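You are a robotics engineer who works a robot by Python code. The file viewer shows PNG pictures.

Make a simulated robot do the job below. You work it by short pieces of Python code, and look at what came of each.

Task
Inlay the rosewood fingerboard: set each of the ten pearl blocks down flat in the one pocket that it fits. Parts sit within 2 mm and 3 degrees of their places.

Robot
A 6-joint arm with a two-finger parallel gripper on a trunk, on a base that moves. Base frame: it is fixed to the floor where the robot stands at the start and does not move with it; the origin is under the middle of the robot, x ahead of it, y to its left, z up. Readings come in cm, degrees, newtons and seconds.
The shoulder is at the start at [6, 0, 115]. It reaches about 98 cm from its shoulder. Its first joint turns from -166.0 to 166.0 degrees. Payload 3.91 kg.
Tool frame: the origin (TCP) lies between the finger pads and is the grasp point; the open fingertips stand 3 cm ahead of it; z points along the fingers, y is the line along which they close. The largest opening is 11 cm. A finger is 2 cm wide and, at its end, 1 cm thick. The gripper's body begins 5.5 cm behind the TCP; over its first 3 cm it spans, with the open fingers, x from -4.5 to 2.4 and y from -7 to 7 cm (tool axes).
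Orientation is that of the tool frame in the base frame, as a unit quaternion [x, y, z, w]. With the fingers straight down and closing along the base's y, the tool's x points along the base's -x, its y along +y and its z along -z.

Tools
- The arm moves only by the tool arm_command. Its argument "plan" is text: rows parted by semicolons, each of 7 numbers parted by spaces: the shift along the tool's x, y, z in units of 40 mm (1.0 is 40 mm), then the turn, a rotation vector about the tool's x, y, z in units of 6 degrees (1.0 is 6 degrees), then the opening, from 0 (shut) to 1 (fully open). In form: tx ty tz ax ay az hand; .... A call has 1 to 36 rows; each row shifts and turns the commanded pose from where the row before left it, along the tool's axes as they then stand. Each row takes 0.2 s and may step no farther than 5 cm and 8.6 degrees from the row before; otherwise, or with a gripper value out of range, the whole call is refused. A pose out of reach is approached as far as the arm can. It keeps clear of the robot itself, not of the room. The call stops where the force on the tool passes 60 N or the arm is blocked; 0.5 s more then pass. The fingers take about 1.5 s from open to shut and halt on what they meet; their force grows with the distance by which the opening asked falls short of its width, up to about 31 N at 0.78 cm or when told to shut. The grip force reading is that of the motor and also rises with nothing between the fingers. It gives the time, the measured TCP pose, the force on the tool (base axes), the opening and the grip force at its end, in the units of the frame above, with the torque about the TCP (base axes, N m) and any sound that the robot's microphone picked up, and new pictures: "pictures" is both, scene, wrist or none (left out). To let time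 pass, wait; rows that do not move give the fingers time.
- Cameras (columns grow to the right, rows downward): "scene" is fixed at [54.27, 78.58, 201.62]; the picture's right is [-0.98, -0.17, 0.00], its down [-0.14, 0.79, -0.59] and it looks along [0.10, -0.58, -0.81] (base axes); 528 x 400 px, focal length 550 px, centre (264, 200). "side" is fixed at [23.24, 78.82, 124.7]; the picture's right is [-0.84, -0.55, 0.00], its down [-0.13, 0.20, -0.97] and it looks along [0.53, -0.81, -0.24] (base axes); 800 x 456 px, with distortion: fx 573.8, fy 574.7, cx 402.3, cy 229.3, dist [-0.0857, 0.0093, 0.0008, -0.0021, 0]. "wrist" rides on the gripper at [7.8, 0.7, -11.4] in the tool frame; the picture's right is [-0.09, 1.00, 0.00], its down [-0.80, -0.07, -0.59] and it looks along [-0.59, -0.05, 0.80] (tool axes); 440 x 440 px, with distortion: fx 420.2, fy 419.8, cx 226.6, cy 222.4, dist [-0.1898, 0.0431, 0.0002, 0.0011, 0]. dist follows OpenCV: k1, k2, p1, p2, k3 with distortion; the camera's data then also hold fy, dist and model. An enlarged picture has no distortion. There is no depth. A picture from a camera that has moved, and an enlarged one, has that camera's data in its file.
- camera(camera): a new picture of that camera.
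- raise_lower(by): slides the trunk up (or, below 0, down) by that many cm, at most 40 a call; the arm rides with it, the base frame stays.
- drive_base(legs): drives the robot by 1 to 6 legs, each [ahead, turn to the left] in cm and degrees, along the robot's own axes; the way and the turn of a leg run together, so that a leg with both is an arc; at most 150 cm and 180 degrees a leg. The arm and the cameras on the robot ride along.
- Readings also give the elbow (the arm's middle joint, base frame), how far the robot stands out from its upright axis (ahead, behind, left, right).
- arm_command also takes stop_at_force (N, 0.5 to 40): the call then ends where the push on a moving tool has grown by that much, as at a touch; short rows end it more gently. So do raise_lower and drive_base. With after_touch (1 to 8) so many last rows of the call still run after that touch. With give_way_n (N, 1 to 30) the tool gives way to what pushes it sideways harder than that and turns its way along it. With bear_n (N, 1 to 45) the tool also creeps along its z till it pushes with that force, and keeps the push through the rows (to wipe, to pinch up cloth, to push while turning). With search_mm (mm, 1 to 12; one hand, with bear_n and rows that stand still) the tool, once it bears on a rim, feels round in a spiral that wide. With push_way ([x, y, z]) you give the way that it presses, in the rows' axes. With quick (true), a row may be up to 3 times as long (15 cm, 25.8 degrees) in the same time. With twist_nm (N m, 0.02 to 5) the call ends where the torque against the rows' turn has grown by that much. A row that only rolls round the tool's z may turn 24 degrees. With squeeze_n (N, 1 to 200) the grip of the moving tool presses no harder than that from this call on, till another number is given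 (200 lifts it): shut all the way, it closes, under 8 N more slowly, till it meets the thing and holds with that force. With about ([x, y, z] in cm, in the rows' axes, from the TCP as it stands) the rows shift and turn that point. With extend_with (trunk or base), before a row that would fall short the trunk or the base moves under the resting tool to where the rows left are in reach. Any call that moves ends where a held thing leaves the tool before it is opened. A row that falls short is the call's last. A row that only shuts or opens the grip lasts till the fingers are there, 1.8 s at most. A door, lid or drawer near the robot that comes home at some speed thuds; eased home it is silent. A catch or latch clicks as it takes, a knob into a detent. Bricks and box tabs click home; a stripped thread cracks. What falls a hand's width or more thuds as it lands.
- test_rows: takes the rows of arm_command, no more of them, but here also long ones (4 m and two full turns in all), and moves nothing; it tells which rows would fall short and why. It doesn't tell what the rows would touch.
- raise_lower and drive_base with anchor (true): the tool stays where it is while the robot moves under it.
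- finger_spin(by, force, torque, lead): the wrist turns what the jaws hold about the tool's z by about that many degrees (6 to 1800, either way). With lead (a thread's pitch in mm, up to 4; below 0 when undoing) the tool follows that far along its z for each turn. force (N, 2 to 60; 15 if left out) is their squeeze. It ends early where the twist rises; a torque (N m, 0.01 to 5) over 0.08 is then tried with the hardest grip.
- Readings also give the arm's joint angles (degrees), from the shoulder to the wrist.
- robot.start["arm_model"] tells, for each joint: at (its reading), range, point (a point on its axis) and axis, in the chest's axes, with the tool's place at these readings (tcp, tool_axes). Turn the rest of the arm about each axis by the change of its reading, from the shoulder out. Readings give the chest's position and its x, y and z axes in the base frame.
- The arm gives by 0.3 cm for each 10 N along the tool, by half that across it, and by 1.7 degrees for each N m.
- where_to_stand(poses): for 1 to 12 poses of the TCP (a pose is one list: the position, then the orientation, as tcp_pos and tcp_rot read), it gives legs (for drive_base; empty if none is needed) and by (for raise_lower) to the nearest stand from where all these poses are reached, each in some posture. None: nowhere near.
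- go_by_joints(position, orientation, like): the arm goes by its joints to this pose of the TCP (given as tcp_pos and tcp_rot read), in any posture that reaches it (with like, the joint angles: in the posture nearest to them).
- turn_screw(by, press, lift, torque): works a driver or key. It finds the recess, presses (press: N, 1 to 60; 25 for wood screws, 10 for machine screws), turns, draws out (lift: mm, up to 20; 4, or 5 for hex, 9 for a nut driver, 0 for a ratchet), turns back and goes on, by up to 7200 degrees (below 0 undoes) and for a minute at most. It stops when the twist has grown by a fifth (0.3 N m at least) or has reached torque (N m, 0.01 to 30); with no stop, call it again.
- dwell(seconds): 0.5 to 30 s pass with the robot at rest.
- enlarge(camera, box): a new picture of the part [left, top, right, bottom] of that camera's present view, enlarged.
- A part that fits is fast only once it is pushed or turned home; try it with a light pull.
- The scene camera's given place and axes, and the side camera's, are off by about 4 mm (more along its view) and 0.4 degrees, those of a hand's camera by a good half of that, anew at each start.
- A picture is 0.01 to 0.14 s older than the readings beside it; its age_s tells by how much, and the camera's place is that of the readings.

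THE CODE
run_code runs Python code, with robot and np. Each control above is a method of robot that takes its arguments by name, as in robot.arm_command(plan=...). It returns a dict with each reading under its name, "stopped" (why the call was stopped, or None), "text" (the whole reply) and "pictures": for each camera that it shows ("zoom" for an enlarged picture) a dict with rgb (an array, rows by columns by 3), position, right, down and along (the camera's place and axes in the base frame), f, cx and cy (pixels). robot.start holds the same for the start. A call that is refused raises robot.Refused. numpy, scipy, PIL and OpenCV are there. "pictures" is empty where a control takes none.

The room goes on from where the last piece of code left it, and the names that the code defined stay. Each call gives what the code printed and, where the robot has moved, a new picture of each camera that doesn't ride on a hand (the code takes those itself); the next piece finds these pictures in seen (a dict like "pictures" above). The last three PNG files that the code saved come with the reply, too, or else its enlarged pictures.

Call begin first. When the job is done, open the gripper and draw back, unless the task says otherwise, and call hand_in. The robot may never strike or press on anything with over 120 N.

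Request:
begin()

```text
The code runs in /workdir/runs/start0.
clock: 0.0
tcp_pos: [40.17, 25.46, 122.14]
tcp_rot: [0.0, 1.0, -0.001, 0.0]
contact_force: [1.0, -0.5, -0.1]
wrist_torque: [-0.03, -0.01, -0.01]
grip_width: 10.96
finger_force: 0.1
joint angles: [-36.8, 5.2, 0.0, 109.2, 0.0, 65.7, 36.8]
elbow: [12.06, 4.41, 154.45]
trunk travel left (down, up): [-57.5, 3.5]
robot x, y, heading: [-0.09, -0.15, 0.1]
stands out: [45.7, 26.0, 32.5, 26.3]
chest position: [-0.06, 0.03, 115.06]
chest axes: [[1.0, 0.0, -0.0001], [0.0, 1.0, 0.0], [0.0001, 0.0, 1.0]]
at 0 s; pictures: scene, side
```

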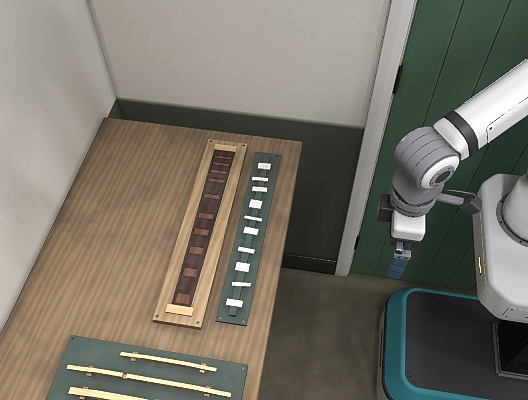

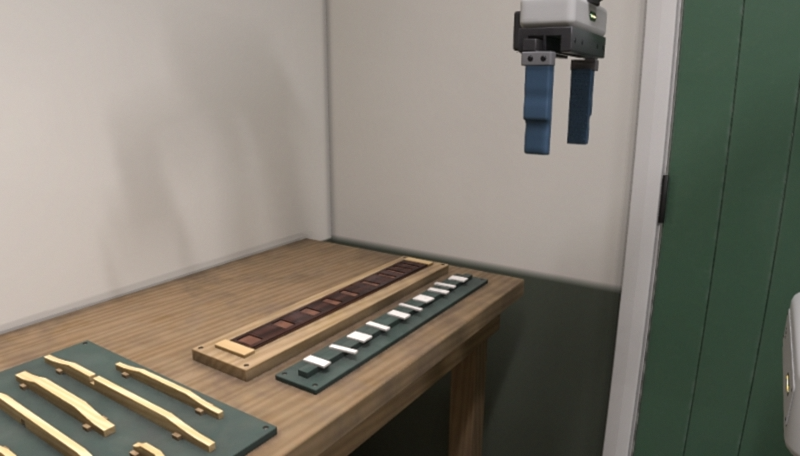

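```python
import cv2, json
from PIL import Image
print(robot.start.keys())
print(robot.start['arm_model'])
for k,v in robot.start['pictures'].items():
    print(k,{a:b for a,b in v.items() if a!='rgb'})
r1=robot.enlarge(camera='scene',box=[130,130,310,340])
r2=robot.enlarge(camera='side',box=[180,240,520,410])
for r in (r1,r2):
    print(r['text'])
    print({a:b for a,b in r['pictures']['zoom'].items() if a!='rgb'}, r['pictures']['zoom']['rgb'].shape)
```

```text
dict_keys(['stopped', 'text', 'clock', 'tcp_pos', 'tcp_rot', 'contact_force', 'wrist_torque', 'grip_width', 'finger_force', 'joint angles', 'elbow', 'trunk travel left (down, up)', 'robot x, y, heading', 'stands out', 'chest position', 'chest axes', 'pictures', 'arm_model'])
{'at': [-36.8, 5.16, 0.0, 109.18, 0.0, 65.66, 36.8], 'range': [[-164.0, 164.0], [-84.0, 118.0], [0.0, 0.0], [2.0, 147.0], [-164.0, 164.0], [-115.0, 115.0], [-172.0, 172.0]], 'point': [[5.99, 0.0, -15.98], [5.99, -0.01, 0.02], [6.86, 0.64, 11.97], [11.89, 4.4, 39.51], [21.77, 11.8, 38.08], [40.13, 25.53, 27.71], [40.13, 25.53, 20.71]], 'axis': [[0.0001, 0.0, -1.0], [-0.599, 0.8007, 0.0], [0.0, 0.0, 0.0], [-0.599, 0.8007, 0.0], [0.7296, 0.5458, -0.4121], [-0.5991, 0.8007, -0.0001], [0.0, -0.0001, -1.0]], 'slides': [False, False, False, False, False, False, False], 'tcp': [40.13, 25.53, 7.21], 'tool_axes': [[-1.0, -0.0001, 0.0], [-0.0001, 1.0, -0.0001], [0.0, -0.0001, -1.0]]}
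scene {'position': array([ 54.27,  78.58, 201.62]), 'right': array([-0.9848, -0.1738,  0.    ]), 'down': array([-0.1402,  0.7947, -0.5905]), 'along': array([ 0.1026, -0.5816, -0.807 ]), 'f': 549.5, 'cx': 264.0, 'cy': 200.0, 'age_s': 0.048}
wrist {'position': array([ 32.47,  26.22, 133.63]), 'right': array([8.850e-02, 9.961e-01, 9.000e-04]), 'down': array([ 0.8012, -0.0717,  0.5942]), 'along': array([ 0.5919, -0.0518, -0.8044]), 'f': 420.2, 'cx': 226.6, 'cy': 222.4, 'fy': 419.8, 'dist': array([-0.1898,  0.0431,  0.0002,  0.0011,  0.    ]), 'model': 'radial', 'age_s': 0.036}
side {'position': array([ 23.24,  78.82, 124.7 ]), 'right': array([-0.8365, -0.5479,  0.    ]), 'down': array([-0.1308,  0.1997, -0.9711]), 'along': array([ 0.5321, -0.8124, -0.2387]), 'f': 573.8, 'cx': 402.3, 'cy': 229.3, 'fy': 574.7, 'dist': array([-0.0857,  0.0093,  0.0008, -0.0021,  0.    ]), 'model': 'radial', 'age_s': 0.022}
1.90 times; it has an f, cx and cy of its own
{'position': array([ 54.27,  78.58, 201.62]), 'right': array([-0.9848, -0.1738,  0.    ]), 'down': array([-0.1402,  0.7947, -0.5905]), 'along': array([ 0.1026, -0.5816, -0.807 ]), 'f': 1046.7, 'cx': 347.8, 'cy': 133.3, 'age_s': 0.048} (400, 528, 3)
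2.31 times; it has an f, cx and cy of its own
{'position': array([ 23.24,  78.82, 124.7 ]), 'right': array([-0.8365, -0.5479,  0.    ]), 'down': array([-0.1308,  0.1997, -0.9711]), 'along': array([ 0.5321, -0.8124, -0.2387]), 'f': 1327.5, 'cx': 523.7, 'cy': 2.1, 'age_s': 0.022} (454, 800, 3)
at 0 s; pictures: 002_zoom.png, 003_zoom.png
```

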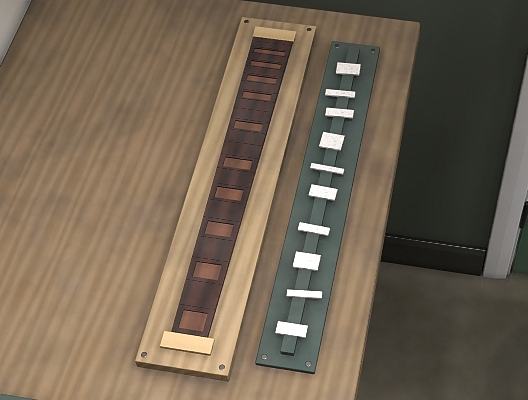

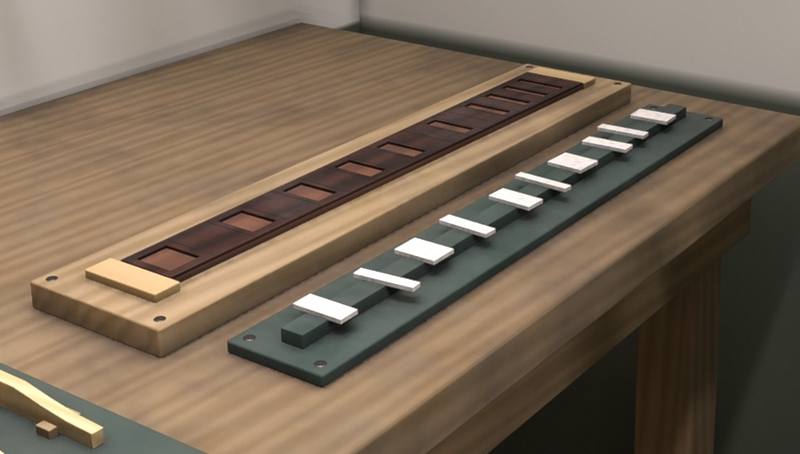

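```python
from scipy.spatial.transform import Rotation as Rot
np.set_printoptions(precision=3,suppress=True,linewidth=150)
def ray(c,u,v):
    fy=c.get('fy',c['f'])
    if c.get('dist') is not None:
        K=np.array([[c['f'],0,c['cx']],[0,fy,c['cy']],[0,0,1.]])
        x,y=cv2.undistortPointsIter(np.array([[[u,v]]],float),K,np.array(c['dist'],float),None,None,(3,50,1e-9))[0,0]
    else:
        x,y=(u-c['cx'])/c['f'],(v-c['cy'])/fy
    d=x*np.array(c['right'])+y*np.array(c['down'])+np.array(c['along'])
    return np.array(c['position'],float),d/np.linalg.norm(d)
def tri(obs):
    A=np.zeros((3,3));b=np.zeros(3);rs=[]
    for c,u,v in obs:
        o,d=ray(c,u,v);M=np.eye(3)-np.outer(d,d);A+=M;b+=M@o;rs.append((o,M))
    p=np.linalg.solve(A,b)
    return p,[float(np.linalg.norm(M@(p-o))) for o,M in rs]
def onz(c,u,v,z):
    o,d=ray(c,u,v);return o+d*(z-o[2])/d[2]
def proj(c,P):
    P=np.atleast_2d(P)-np.array(c['position'])
    x=P@c['right'];y=P@c['down'];z=P@c['along'];x=x/z;y=y/z
    if c.get('dist') is not None:
        k1,k2,p1,p2,k3=c['dist'];r2=x*x+y*y;s=1+k1*r2+k2*r2**2+k3*r2**3
        x,y=x*s+2*p1*x*y+p2*(r2+2*x*x),y*s+p1*(r2+2*y*y)+2*p2*x*y
    return np.c_[c['f']*x+c['cx'],c.get('fy',c['f'])*y+c['cy']]
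A=r1['pictures']['zoom'];B=r2['pictures']['zoom']
for n,a,b in [('scr1',(144,354),(52,278)),('scr2',(221,366),(159,318)),('scr3',(246,21),(529,66)),('scr4',(309,28),(617,83)),('t1',(265,357),(249,338)),('t2',(308,363),(320,363)),('b0',(291,328),(325,305)),('b9',(348,67),(653,115)),('p0',(193,320),(166,260))]:
    print(n,tri([(A,*a),(B,*b)]))
robot.enlarge(camera='scene',box=[160,230,260,330])
robot.enlarge(camera='scene',box=[190,135,290,235])
robot.enlarge(camera='side',box=[210,310,370,400])
```

```text
scr1 (array([86.07 , 33.353, 90.176]), [0.27856493271433935, 0.2785649327143439])
scr2 (array([77.091, 33.189, 90.046]), [0.2839137846519011, 0.28391378465188966])
scr3 (array([ 86.344, -18.667,  90.208]), [0.15023163257002897, 0.15023163257005054])
scr4 (array([ 77.282, -18.998,  90.068]), [0.21153834058012772, 0.2115383405800978])
t1 (array([72.577, 30.836, 89.09 ]), [0.28405415570696113, 0.2840541557069494])
t2 (array([67.568, 30.63 , 88.976]), [0.2671182867653217, 0.26711828676531607])
b0 (array([70.205, 27.218, 90.2  ]), [0.24154813151303042, 0.24154813151304])
b9 (array([ 70.53 , -12.87 ,  90.084]), [0.17660538105532525, 0.17660538105530993])
p0 (array([81.603, 28.488, 90.599]), [0.33689355535279786, 0.3368935553528246])
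at 0 s; pictures: 004_zoom.png, 005_zoom.png, 006_zoom.png
```

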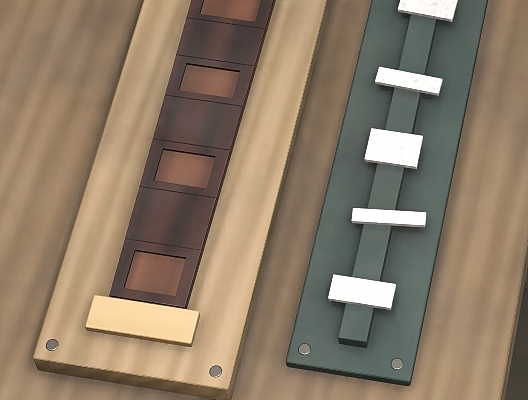

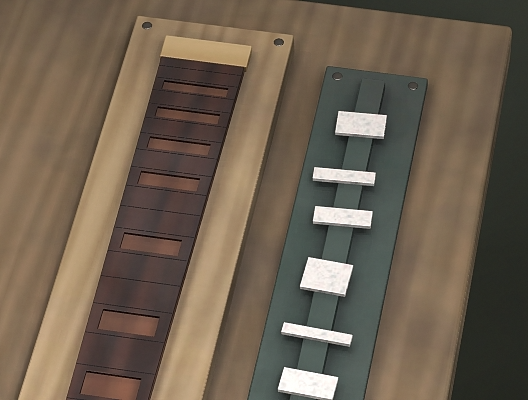

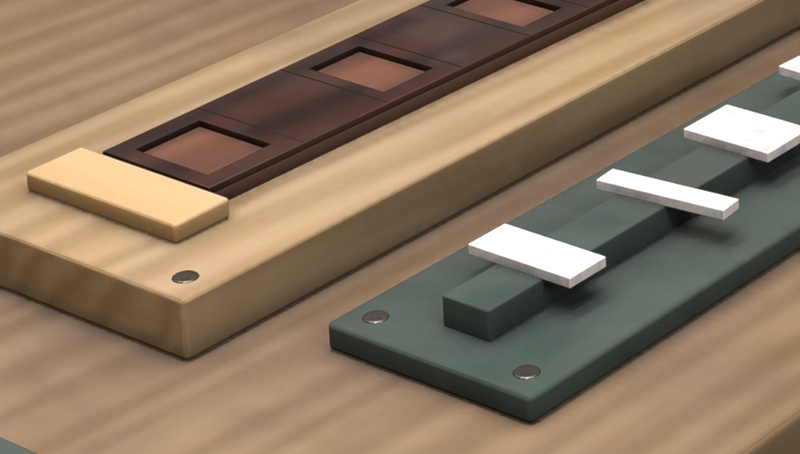

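```python
S=robot.start['pictures']['scene'];D=robot.start['pictures']['side']
p,e=tri([(S,302,142),(D,523,281)]);print(p,e)
print(onz(S,258,399,p[2]))
for uv in [(388,293),(378,340),(380,398),(410,289)]:
    print(uv,onz(S,*uv,30),onz(S,*uv,20))
print(onz(S,476,290,115),onz(S,476,290,100))
def quat(yaw,tilt=0):
    R0=Rot.from_quat([0,1,0,0])
    return (Rot.from_euler('z',yaw,degrees=True)*R0).as_quat()
for yaw in (0,90,-90):
    poses=[[x,y,z,*quat(yaw)] for x in (70,82) for y in (-16,30) for z in (93,103)]
    print(yaw,robot.where_to_stand(poses=[list(map(float,p)) for p in poses])['text'])
w=robot.camera(camera='wrist')
Image.fromarray(w['pictures']['wrist']['rgb']).save('w.png')
print(w['text'],w.keys())
```

```text
[ 62.055 -24.885  87.653] [0.296891674589683, 0.29689167458970084]
[61.256 45.992 87.653]
(388, 293) [ 27.142 -13.446  30.   ] [ 25.562 -18.809  20.   ]
(378, 340) [29.636  4.159 30.   ] [28.201 -0.177 20.   ]
(380, 398) [28.048 22.718 30.   ] [26.52  19.463 20.   ]
(410, 289) [ 19.711 -16.308  30.   ] [ 17.697 -21.837  20.   ]
[ 25.486  28.883 115.   ] [ 20.502  20.277 100.   ]
0 legs: [[22.5, 0.0]]
by: 0.0
90 legs: [[22.5, 0.0]]
by: 0.0
-90 legs: [[22.5, 0.0]]
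by: 0.0
taken dict_keys(['stopped', 'text', 'taken', 'pictures'])
at 0 s; pictures: scene, side, w.png
```

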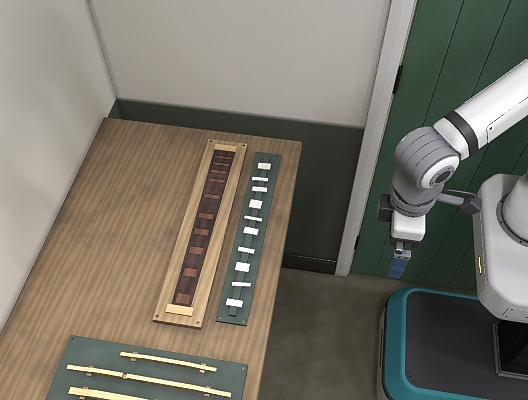

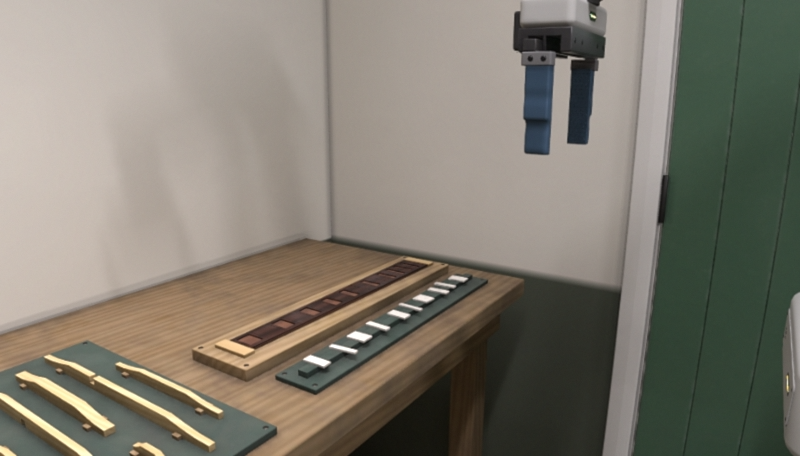

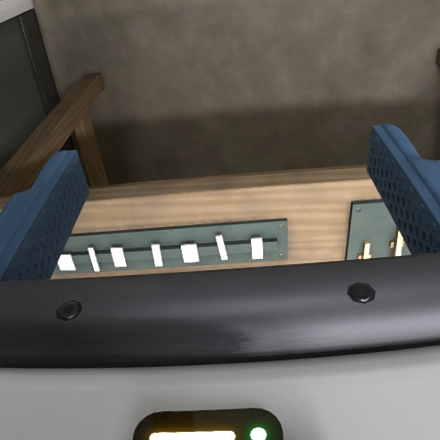

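```python
r=robot.drive_base(legs=[[22.5,0]])
print(r['text'])
```

```text
clock: 2.5
tcp_pos: [62.43, 25.61, 122.13]
tcp_rot: [0.0, 1.0, -0.001, 0.0]
contact_force: [0.4, 0.4, -0.2]
wrist_torque: [-0.01, 0.0, -0.02]
grip_width: 10.96
finger_force: 0.0
joint angles: [-36.8, 5.2, 0.0, 109.2, 0.0, 65.7, 36.8]
elbow: [34.47, 4.34, 154.69]
trunk travel left (down, up): [-57.5, 3.5]
robot x, y, heading: [22.42, 0.35, -0.1]
stands out: [45.7, 26.0, 32.5, 26.3]
chest position: [22.41, -0.09, 114.98]
chest axes: [[1.0, 0.0, 0.0002], [0.0, 1.0, 0.0], [-0.0002, 0.0, 1.0]]
at 3 s; pictures: scene, side
```

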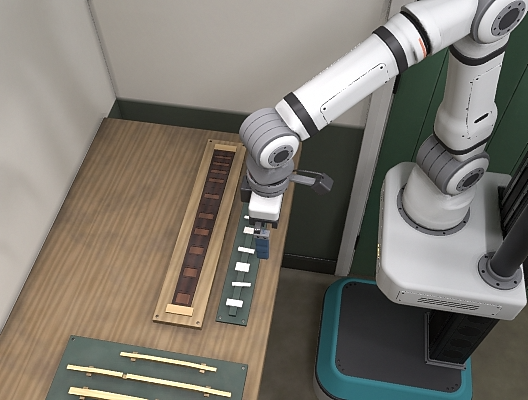

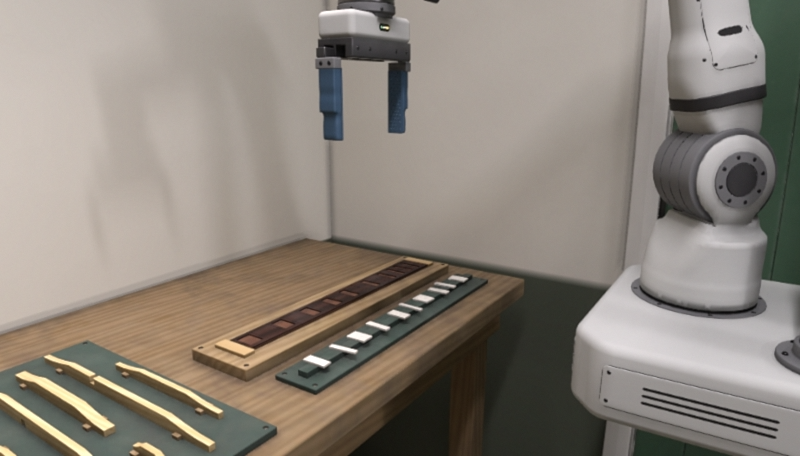

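```python
ST={'r':r,'open':1.0}
R0=Rot.from_quat([0,1,0,0])
def Ryaw(yaw): return Rot.from_euler('z',yaw,degrees=True)*R0
def cur():
    r=ST['r'];return np.array(r['tcp_pos'],float),Rot.from_quat(r['tcp_rot'])
def rows_between(p0,Ra,p1,Rb,op,step=3.0,astep=7.0,nmin=1):
    dr=(Ra.inv()*Rb).as_rotvec()
    n=max(nmin,int(np.ceil(np.linalg.norm(p1-p0)/step)),int(np.ceil(np.degrees(np.linalg.norm(dr))/astep)))
    rows=[];R=Ra
    for i in range(n):
        t=R.inv().apply((p1-p0)/n)/4.0
        a=np.degrees(dr)/n/6
        rows.append([*t,*a,op]);R=R*Rot.from_rotvec(dr/n)
    return rows
def fmt(rows): return '; '.join(' '.join('%.5f'%v for v in r) for r in rows)
def cmd(rows,**kw):
    r=robot.arm_command(plan=fmt(rows),**kw);ST['r']=r
    if r['stopped']: print('STOPPED',r['stopped'])
    return r
def brief(r=None):
    r=r or ST['r']
    e=(Rot.from_quat(r['tcp_rot'])*R0.inv()).as_euler('xyz',degrees=True)
    print('t',r['clock'],'pos',r['tcp_pos'],'rpy',e.round(2),'F',r['contact_force'],'T',r['wrist_torque'],'w',r['grip_width'],'ff',r['finger_force'])
def move(p,R=None,op=None,step=3.0,hold=1,**kw):
    p0,Ra=cur()
    if op is not None: ST['open']=op
    rows=rows_between(p0,Ra,np.array(p,float),R if R is not None else Ra,ST['open'],step)
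    rows+=[[0,0,0,0,0,0,ST['open']]]*hold
    return cmd(rows,**kw)
def save(img,name): Image.fromarray(img).save(name)
def wrist():
    return robot.camera(camera='wrist')['pictures']['wrist']
def zoom(box,cam='wrist'):
    return robot.enlarge(camera=cam,box=[float(b) for b in box])['pictures']['zoom']
print(tri([(S,117,99),(D,331,239)]))
move([70,22,112],Ryaw(-90));brief()
move([76,22,103],Ryaw(-90));brief()
print(ST['r']['text'])
w=wrist();save(w['rgb'],'w.png');print({a:b for a,b in w.items() if a!='rgb'})
```

```text
(array([119.247, -33.832,  86.067]), [0.2958952652904457, 0.2958952652904656])
t 5.5 pos [69.94, 21.98, 112.12] rpy [ -0.32   0.32 -90.  ] F [-0.1, -0.1, -0.4] T [0.02, 0.01, 0.03] w 10.96 ff 0.0
t 7.0 pos [76.23, 21.86, 102.91] rpy [  0.24  -0.08 -89.92] F [-0.4, -0.1, 0.4] T [0.01, -0.02, 0.01] w 10.96 ff 0.1
clock: 7.0
tcp_pos: [76.23, 21.86, 102.91]
tcp_rot: [0.707, 0.708, 0.001, 0.002]
contact_force: [-0.4, -0.1, 0.4]
wrist_torque: [0.01, -0.02, 0.01]
grip_width: 10.96
finger_force: 0.1
joint angles: [-24.8, 31.2, 0.0, 104.5, -0.3, 44.1, 114.9]
elbow: [50.24, 10.15, 147.1]
joints allow a turn about the tool's z of: [50.0, -280.0]
trunk travel left (down, up): [-57.5, 3.5]
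robot x, y, heading: [22.39, 0.35, -0.1]
stands out: [60.8, 26.0, 32.3, 26.3]
chest position: [22.44, -0.08, 114.97]
chest axes: [[1.0, 0.0, -0.0004], [0.0, 1.0, -0.0001], [0.0004, 0.0001, 1.0]]
{'position': array([ 77.01,  29.65, 114.18]), 'right': array([ 0.996, -0.086,  0.006]), 'down': array([-0.072, -0.8  ,  0.595]), 'along': array([-0.047, -0.594, -0.803]), 'f': 420.2, 'cx': 226.6, 'cy': 222.4, 'fy': 419.8, 'dist': array([-0.19 ,  0.043,  0.   ,  0.001,  0.   ]), 'model': 'radial', 'age_s': 0.039}
at 7 s; pictures: scene, side, w.png
```

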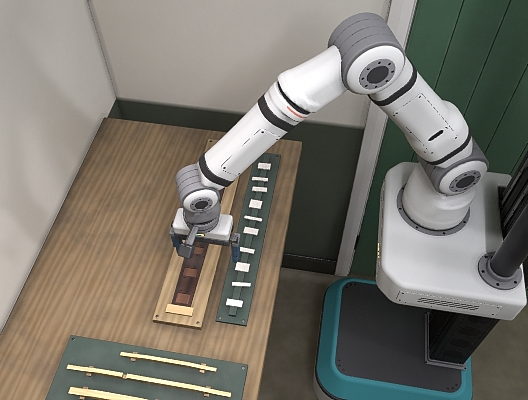

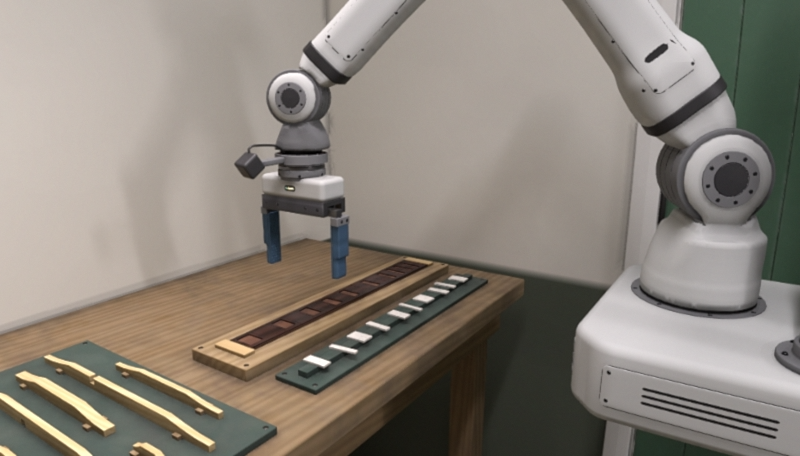

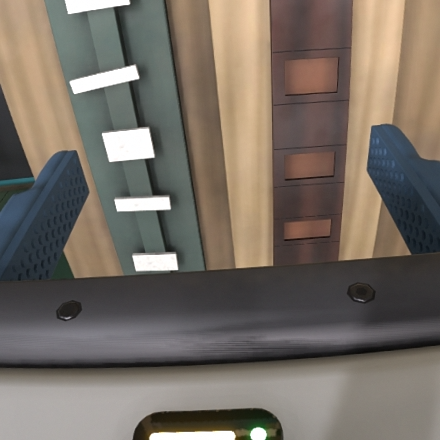

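```python
for i in range(2):
    ST['r']=robot.dwell(seconds=0.5);brief()
for i in range(2):
    cmd([[0,0,0,0,0,0,1]]*2);brief()
for d in ([0.025,0,0],[0.025,0,0],[-0.025,0,0],[-0.025,0,0],[0,0.025,0],[0,0.025,0],[0,-0.025,0],[0,-0.025,0],[0,0,0.025],[0,0,-0.025]):
    cmd([[*d,0,0,0,1],[0,0,0,0,0,0,1]]);print(d,end=' ');brief()
z=zoom([50,50,190,190]);save(z['rgb'],'z1.png');print(z['rgb'].shape,z['f'],z['cx'],z['cy'],z.keys())
z=zoom([260,30,360,130]);save(z['rgb'],'z2.png')
z=zoom([230,170,360,300],'side');save(z['rgb'],'z3.png')
```

```text
t 7.5 pos [76.21, 21.85, 102.92] rpy [  0.24  -0.08 -89.92] F [-0.5, 0.5, -0.2] T [-0.01, -0.03, 0.03] w 10.96 ff 0.1
t 8.0 pos [76.2, 21.85, 102.93] rpy [  0.24  -0.08 -89.92] F [0.6, 0.2, -0.2] T [-0.02, 0.02, -0.01] w 10.96 ff 0.1
t 8.4 pos [76.2, 21.85, 102.93] rpy [  0.24  -0.08 -89.92] F [0.3, 0.6, -0.1] T [0.04, -0.02, 0.0] w 10.96 ff 0.0
t 8.9 pos [76.2, 21.85, 102.93] rpy [  0.24  -0.08 -89.92] F [-0.3, -1.1, 0.6] T [-0.01, 0.0, 0.0] w 10.96 ff 0.1
[0.025, 0, 0] t 9.5 pos [76.09, 22.08, 102.95] rpy [  0.24  -0.08 -89.92] F [-0.1, -1.1, -0.7] T [0.05, -0.02, 0.01] w 10.96 ff 0.1
[0.025, 0, 0] t 10.1 pos [76.06, 22.24, 102.88] rpy [  0.24  -0.08 -89.92] F [-0.8, 0.5, 0.7] T [-0.02, 0.0, -0.01] w 10.96 ff 0.0
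[-0.025, 0, 0] t 10.6 pos [76.15, 22.01, 102.88] rpy [  0.24  -0.08 -89.92] F [0.3, 0.2, 0.1] T [0.01, -0.03, 0.0] w 10.96 ff 0.0
[-0.025, 0, 0] t 11.0 pos [76.13, 21.96, 102.77] rpy [  0.24  -0.08 -89.92] F [-0.4, -0.7, -0.5] T [0.01, 0.02, -0.02] w 10.96 ff 0.0
[0, 0.025, 0] t 11.5 pos [76.33, 22.0, 102.89] rpy [  0.24  -0.08 -89.92] F [-0.1, -0.7, -0.6] T [0.04, 0.04, 0.0] w 10.96 ff 0.0
[0, 0.025, 0] t 12.0 pos [76.37, 21.99, 102.93] rpy [  0.24  -0.08 -89.92] F [-0.9, 1.2, 0.0] T [0.02, 0.03, -0.02] w 10.96 ff 0.1
[0, -0.025, 0] t 12.5 pos [76.36, 21.99, 102.94] rpy [  0.24  -0.08 -89.92] F [-0.2, 1.1, -0.4] T [0.0, 0.02, -0.01] w 10.96 ff 0.0
[0, -0.025, 0] t 13.0 pos [76.33, 21.91, 102.82] rpy [  0.24  -0.08 -89.92] F [0.0, 0.1, 0.3] T [0.0, 0.0, 0.02] w 10.96 ff 0.0
[0, 0, 0.025] t 13.7 pos [76.34, 21.92, 102.71] rpy [  0.24  -0.08 -89.92] F [0.4, 0.2, 0.5] T [0.05, -0.03, -0.01] w 10.96 ff 0.0
[0, 0, -0.025] t 14.3 pos [76.19, 21.91, 102.86] rpy [  0.24  -0.08 -89.92] F [-0.2, 0.1, -0.3] T [-0.03, -0.01, 0.0] w 10.96 ff 0.1
(440, 440, 3) 1205.2 545.1 532.7 dict_keys(['position', 'right', 'down', 'along', 'f', 'cx', 'cy', 'age_s', 'rgb'])
at 14 s; pictures: scene, side, z1.png, z2.png, z3.png
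```

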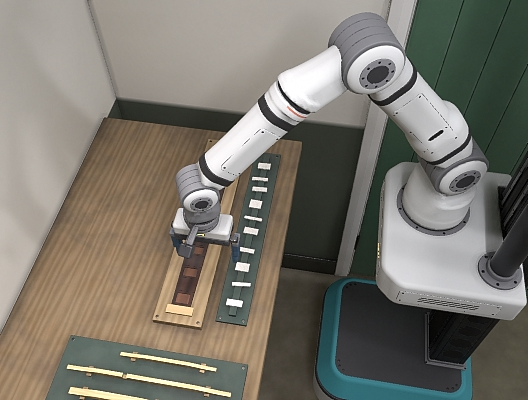

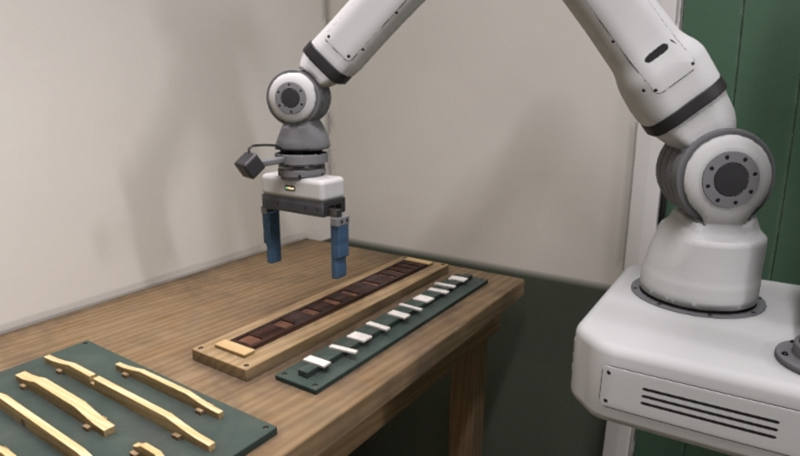

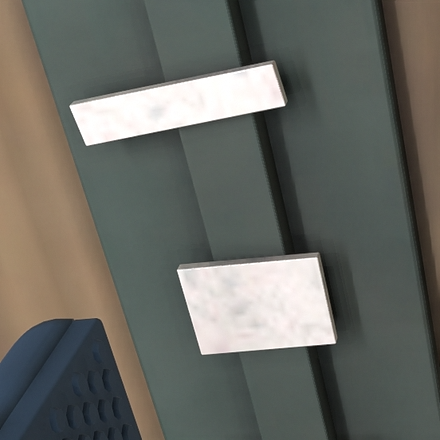

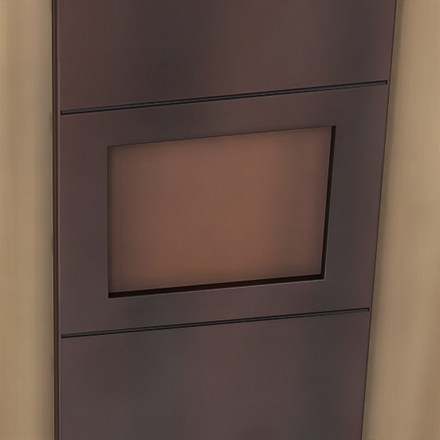

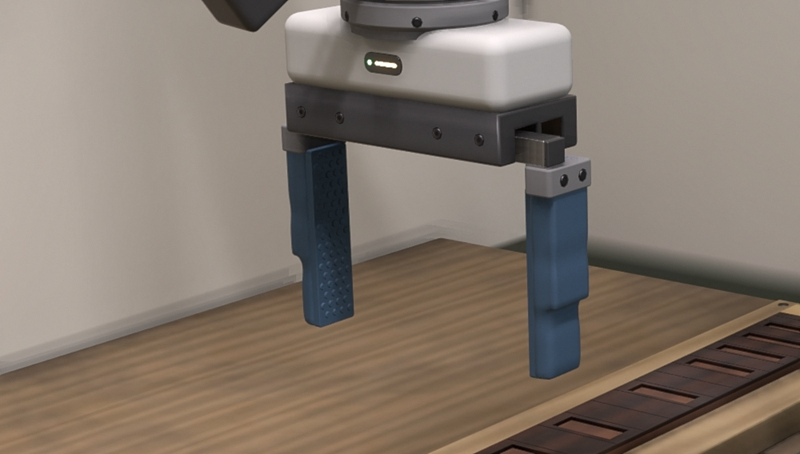

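```python
import time, pickle
bu=[(291,328),(304,293),(307,260),(314,229),(323,191),(327,168),(331,140),(340,112),(340,93),(348,68)]
pu=[(193,320),(206,270),(219,229),(228,193),(237,163),(247,125),(256,96),(261,79),(266,64),(269,51)]
B0=np.array([onz(A,*u,90.3) for u in bu]);P0=np.array([onz(A,*u,90.8) for u in pu])
print(B0,P0)
# commanded-pose tracking
CM={'p':np.array([76.2,21.95,102.88]),'R':Rot.from_quat(ST['r']['tcp_rot'])}
def cmove(p,R=None,op=None,step=3.0,hold=1,nmin=1,**kw):
    if op is not None: ST['open']=op
    R=R if R is not None else CM['R'];p=np.array(p,float)
    rows=rows_between(CM['p'],CM['R'],p,R,ST['open'],step,nmin=nmin)
    rows+=[[0,0,0,0,0,0,ST['open']]]*hold
    r=cmd(rows,**kw)
    CM['p']=p;CM['R']=R
    if r['stopped']:
        CM['p']=np.array(r['tcp_pos'],float)
    return r
def zoom_at(w,P,half):
    uv=proj(w,P)[0];d=np.linalg.norm(np.array(P)-w['position']);h=half*w['f']/d*1.05
    box=[max(0,uv[0]-h),max(0,uv[1]-h),min(440,uv[0]+h),min(440,uv[1]+h)]
    return zoom(box)
cmove([70.3,27,99],Ryaw(-90),hold=2);brief()
w=wrist();save(w['rgb'],'w.png')
print(proj(w,B0[:3]))
t=time.time();z=zoom_at(w,B0[0],2.8);print(time.time()-t);save(z['rgb'],'z1.png')
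z=zoom_at(w,B0[1],2.8);save(z['rgb'],'z2.png')
```

```text
[[ 70.05   27.057  90.3  ]
 [ 69.461  22.358  90.3  ]
 [ 69.985  17.929  90.3  ]
 [ 69.99   13.503  90.3  ]
 [ 69.943   7.818  90.3  ]
 [ 70.097   4.266  90.3  ]
 [ 70.404  -0.192  90.3  ]
 [ 70.064  -4.943  90.3  ]
 [ 70.641  -8.133  90.3  ]
 [ 70.337 -12.656  90.3  ]] [[ 81.387  28.274  90.8  ]
 [ 81.558  21.64   90.8  ]
 [ 81.424  15.826  90.8  ]
 [ 81.599  10.51   90.8  ]
 [ 81.562   5.846  90.8  ]
 [ 81.695  -0.312  90.8  ]
 [ 81.619  -5.269  90.8  ]
 [ 81.611  -8.266  90.8  ]
 [ 81.523 -10.987  90.8  ]
 [ 81.628 -13.361  90.8  ]]
t 15.5 pos [70.18, 27.05, 98.92] rpy [  0.24  -0.24 -89.92] F [-0.3, -0.2, 0.7] T [0.02, -0.02, -0.02] w 10.96 ff 0.1
[[219.765 113.222]
 [217.263 192.62 ]
 [232.681 251.666]]
0.6720950603485107
at 15 s; pictures: scene, side, w.png, z1.png, z2.png
```

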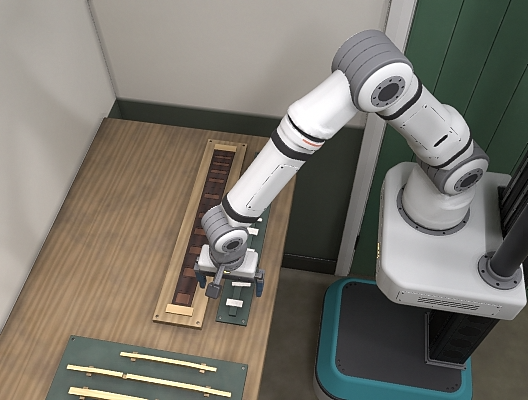

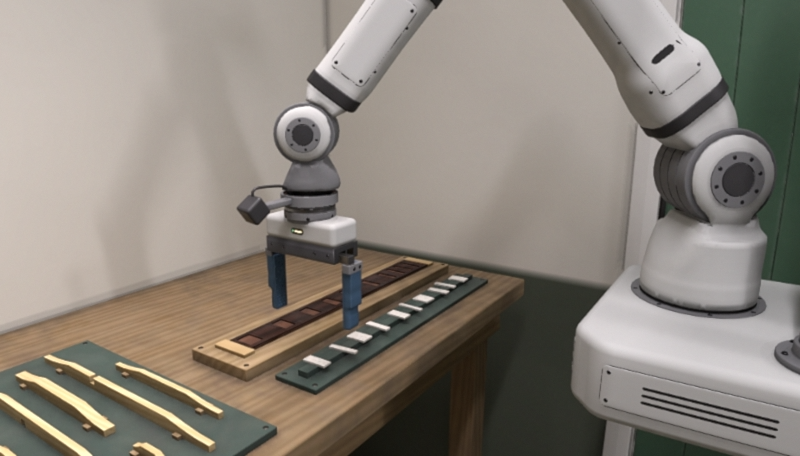

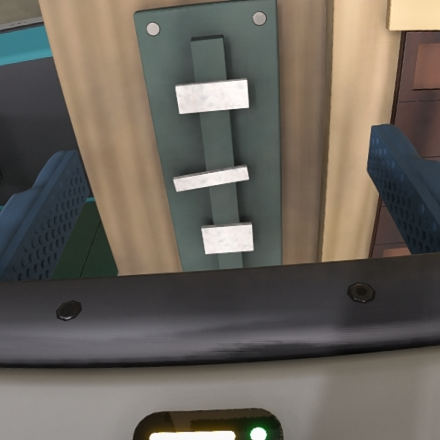

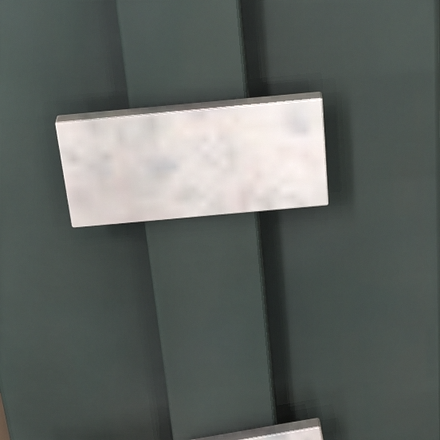

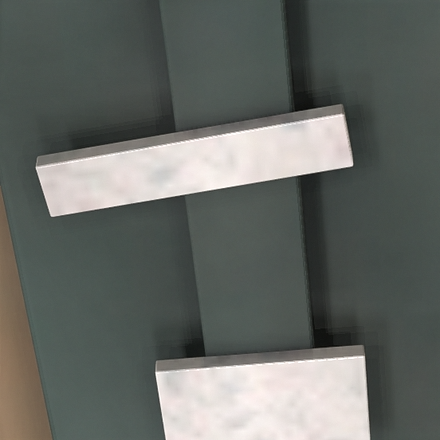

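```python
SV=[]
def station(kinds):
    w=wrist();s={'r':{k:v for k,v in ST['r'].items() if k!='pictures'},'w':w,'cm':(CM['p'].copy(),CM['R'].as_quat()),'z':{}}
    for k in kinds:
        for i,P in enumerate(B0 if k=='b' else P0):
            if (P-w['position'])@w['along']<5: continue
            d=(P-w['position']);ang=np.degrees(np.arccos(d@w['along']/np.linalg.norm(d)))
            if ang>35: continue
            uv=proj(w,P)[0]
            if 35<uv[1]<240 and 95<uv[0]<350:
                s['z'][(k,i)]=zoom_at(w,P,2.8)
    SV.append(s);return s
for y in np.arange(27,-16,-4.5):
    cmove([70.3,y,99],hold=2);s=station('b');print(y,ST['r']['tcp_pos'],list(s['z']))
```

```text
27.0 [70.2, 27.06, 98.95] [('b', 0), ('b', 1)]
22.5 [70.36, 22.6, 98.86] [('b', 1), ('b', 2)]
18.0 [70.38, 18.11, 99.17] [('b', 2), ('b', 3)]
13.5 [70.27, 13.64, 98.93] [('b', 3), ('b', 4)]
9.0 [70.17, 9.01, 98.93] [('b', 4), ('b', 5)]
4.5 [70.16, 4.52, 98.93] [('b', 4), ('b', 5), ('b', 6)]
0.0 [70.26, 0.07, 99.23] [('b', 6), ('b', 7), ('b', 8)]
-4.5 [70.11, -4.59, 99.21] [('b', 7), ('b', 8), ('b', 9)]
-9.0 [70.16, -9.11, 99.12] [('b', 8), ('b', 9)]
-13.5 [70.18, -13.68, 99.15] [('b', 9)]
at 25 s; pictures: scene, side, 078_zoom.png, 079_zoom.png, 082_zoom.png
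```

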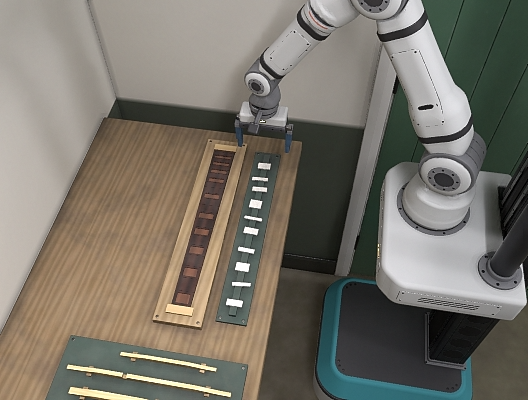

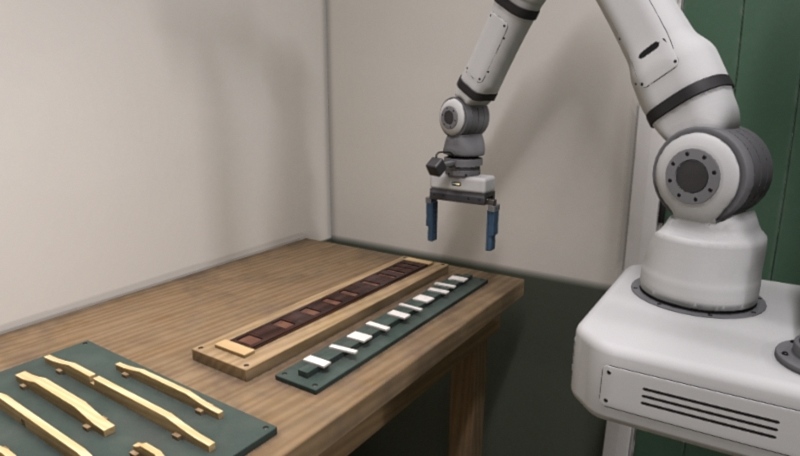

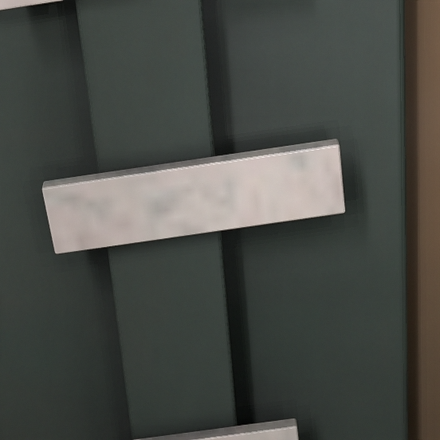

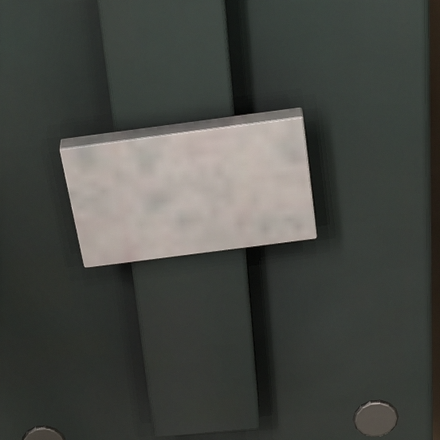

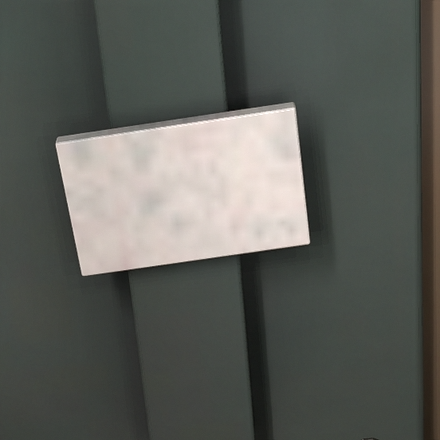

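```python
for y in [-13.5,-9,-5,0,5,10,15,21,28]:
    cmove([81.6,y,99.5],hold=2);s=station('p');print(y,ST['r']['tcp_pos'],list(s['z']))
for y in [27,20,13,6,-1,-7,-12]:
    cmove([76,y,104.5],hold=2);s=station('bp');print(y,ST['r']['tcp_pos'],list(s['z']))
pickle.dump(SV,open('sv.pkl','wb'))
def montage(ims,n=5,sz=300):
    ims=[cv2.resize(i,(sz,sz),interpolation=cv2.INTER_AREA) for i in ims]
    while len(ims)%n: ims.append(np.zeros_like(ims[0]))
    return np.vstack([np.hstack(ims[i:i+n]) for i in range(0,len(ims),n)])
for k in 'bp':
    ims=[]
    for i in range(10):
        c=[s for s in SV[:19] if (k,i) in s['z']]
        s=min(c,key=lambda s:abs(s['cm'][0][1]-(B0 if k=='b' else P0)[i][1]))
        ims.append(s['z'][(k,i)]['rgb'])
    save(montage(ims),k+'.png')
```

```text
-13.5 [81.74, -13.52, 99.58] [('p', 8), ('p', 9)]
-9 [81.46, -9.09, 99.65] [('p', 7), ('p', 8), ('p', 9)]
-5 [81.58, -5.05, 99.61] [('p', 6), ('p', 7), ('p', 8), ('p', 9)]
0 [81.57, 0.05, 99.71] [('p', 5), ('p', 6), ('p', 7)]
5 [81.73, 4.96, 99.5] [('p', 4), ('p', 5)]
10 [81.62, 9.88, 99.57] [('p', 3), ('p', 4)]
15 [81.46, 15.01, 99.57] [('p', 2), ('p', 3)]
21 [81.49, 20.97, 99.69] [('p', 1), ('p', 2)]
28 [81.5, 27.92, 99.6] [('p', 0), ('p', 1)]
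27 [75.9, 27.03, 104.45] [('b', 0), ('b', 1), ('b', 2), ('p', 0), ('p', 1), ('p', 2)]
20 [75.89, 19.94, 104.58] [('b', 1), ('b', 2), ('b', 3), ('b', 4), ('p', 1), ('p', 2), ('p', 3)]
13 [75.84, 12.91, 104.7] [('b', 3), ('b', 4), ('b', 5), ('p', 3), ('p', 4), ('p', 5)]
6 [75.88, 6.01, 104.53] [('b', 4), ('b', 5), ('b', 6), ('b', 7), ('p', 4), ('p', 5), ('p', 6)]
-1 [76.01, -1.01, 104.74] [('b', 6), ('b', 7), ('b', 8), ('b', 9), ('p', 5), ('p', 6), ('p', 7), ('p', 8), ('p', 9)]
-7 [75.98, -7.11, 104.59] [('b', 7), ('b', 8), ('b', 9), ('p', 6), ('p', 7), ('p', 8), ('p', 9)]
-12 [76.06, -12.0, 104.68] [('b', 9), ('p', 8), ('p', 9)]
at 42 s; pictures: scene, side, b.png, p.png
```

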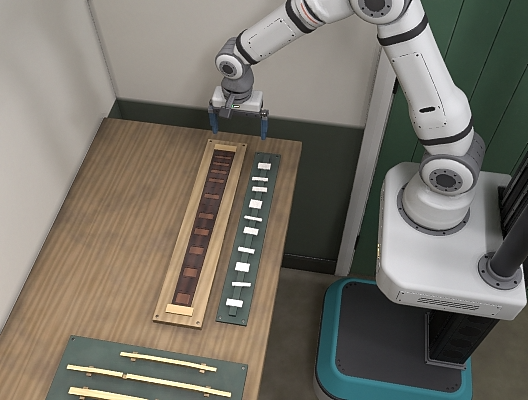

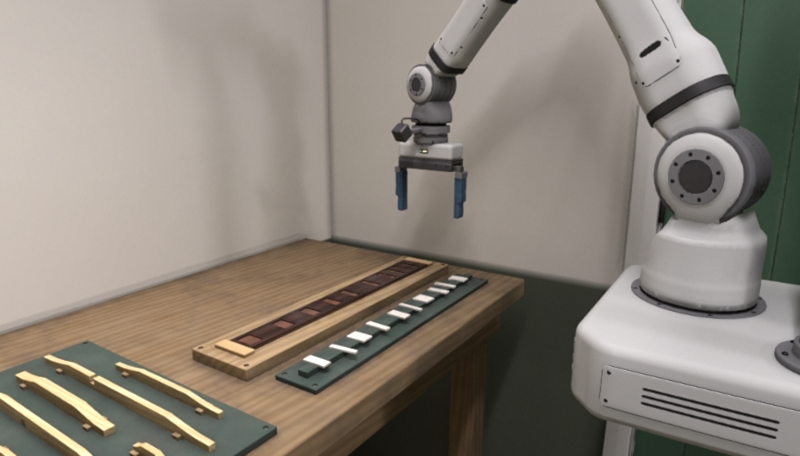

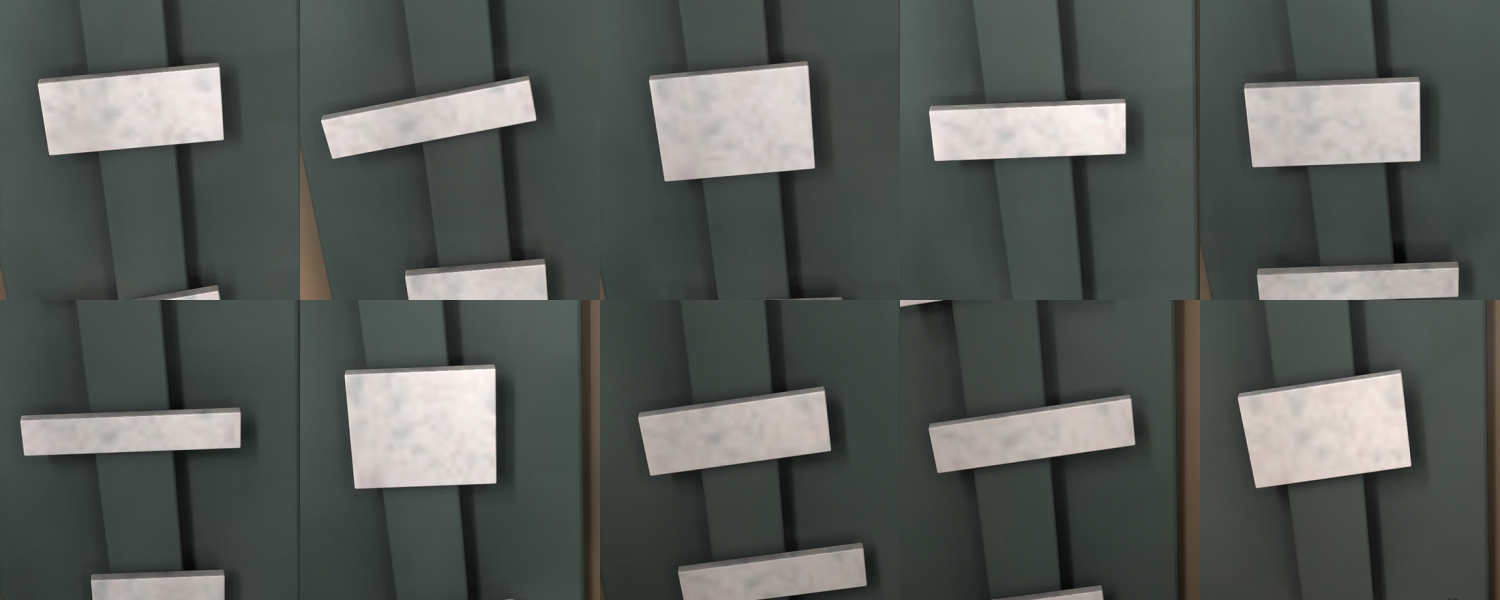

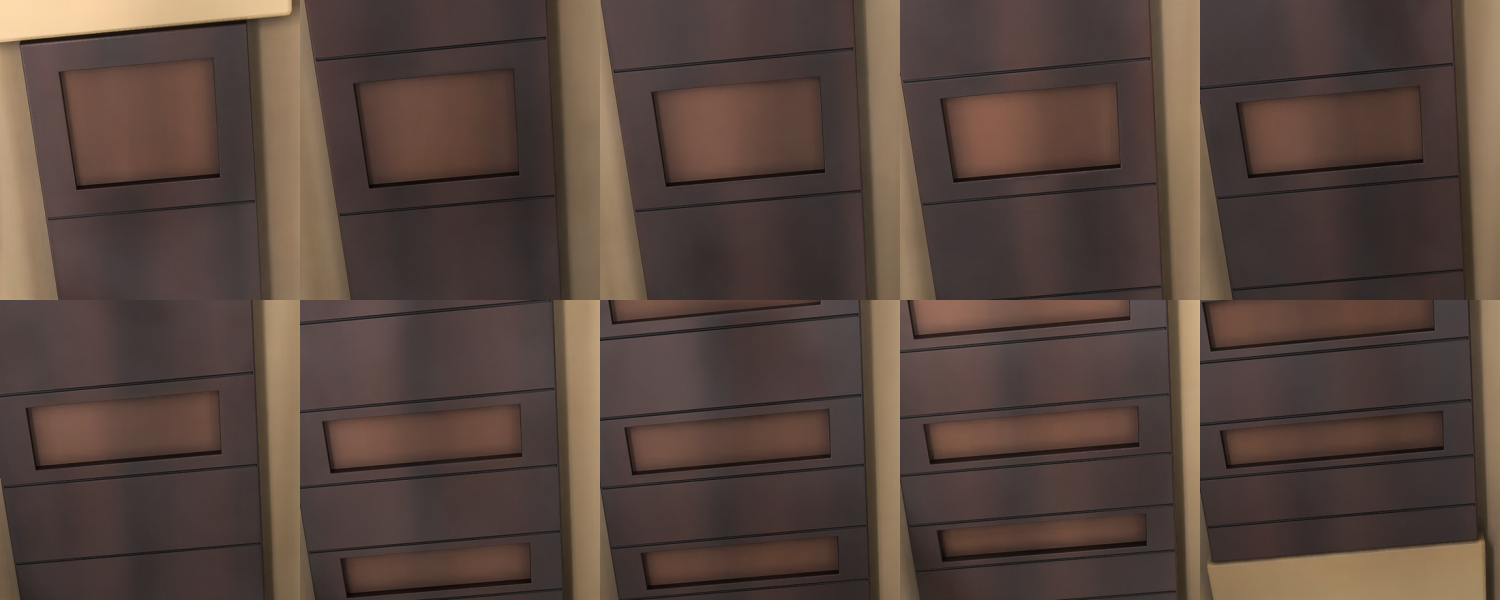

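```python
def ortho(c,cx,cy,z,hx,hy,res=100,yaw=0):
    xs=(np.arange(int(2*hx*res))+.5)/res-hx;ys=hy-(np.arange(int(2*hy*res))+.5)/res
    X,Y=np.meshgrid(xs,ys);a=np.radians(yaw)
    P=np.c_[(cx+X*np.cos(a)-Y*np.sin(a)).ravel(),(cy+X*np.sin(a)+Y*np.cos(a)).ravel(),np.full(X.size,z)]
    uv=proj(c,P).astype(np.float32)
    return cv2.remap(c['rgb'],uv[:,0].reshape(X.shape),uv[:,1].reshape(X.shape),cv2.INTER_CUBIC)
s=SV[14];z=s['z'][('p',4)]
im=ortho(z,*P0[4],2.6,1.7,200)
save(np.clip(im.astype(float)*1.7,0,255).astype(np.uint8),'z1.png')
s=SV[22];z=s['z'][('p',4)]
im=ortho(z,*P0[4],2.6,1.7,200)
save(np.clip(im.astype(float)*1.7,0,255).astype(np.uint8),'z2.png')
s=SV[22];z=s['z'][('b',4)]
save(ortho(z,*B0[4],2.6,1.7,200),'z3.png')
```

```text
at 42 s; pictures: z1.png, z2.png, z3.png
```

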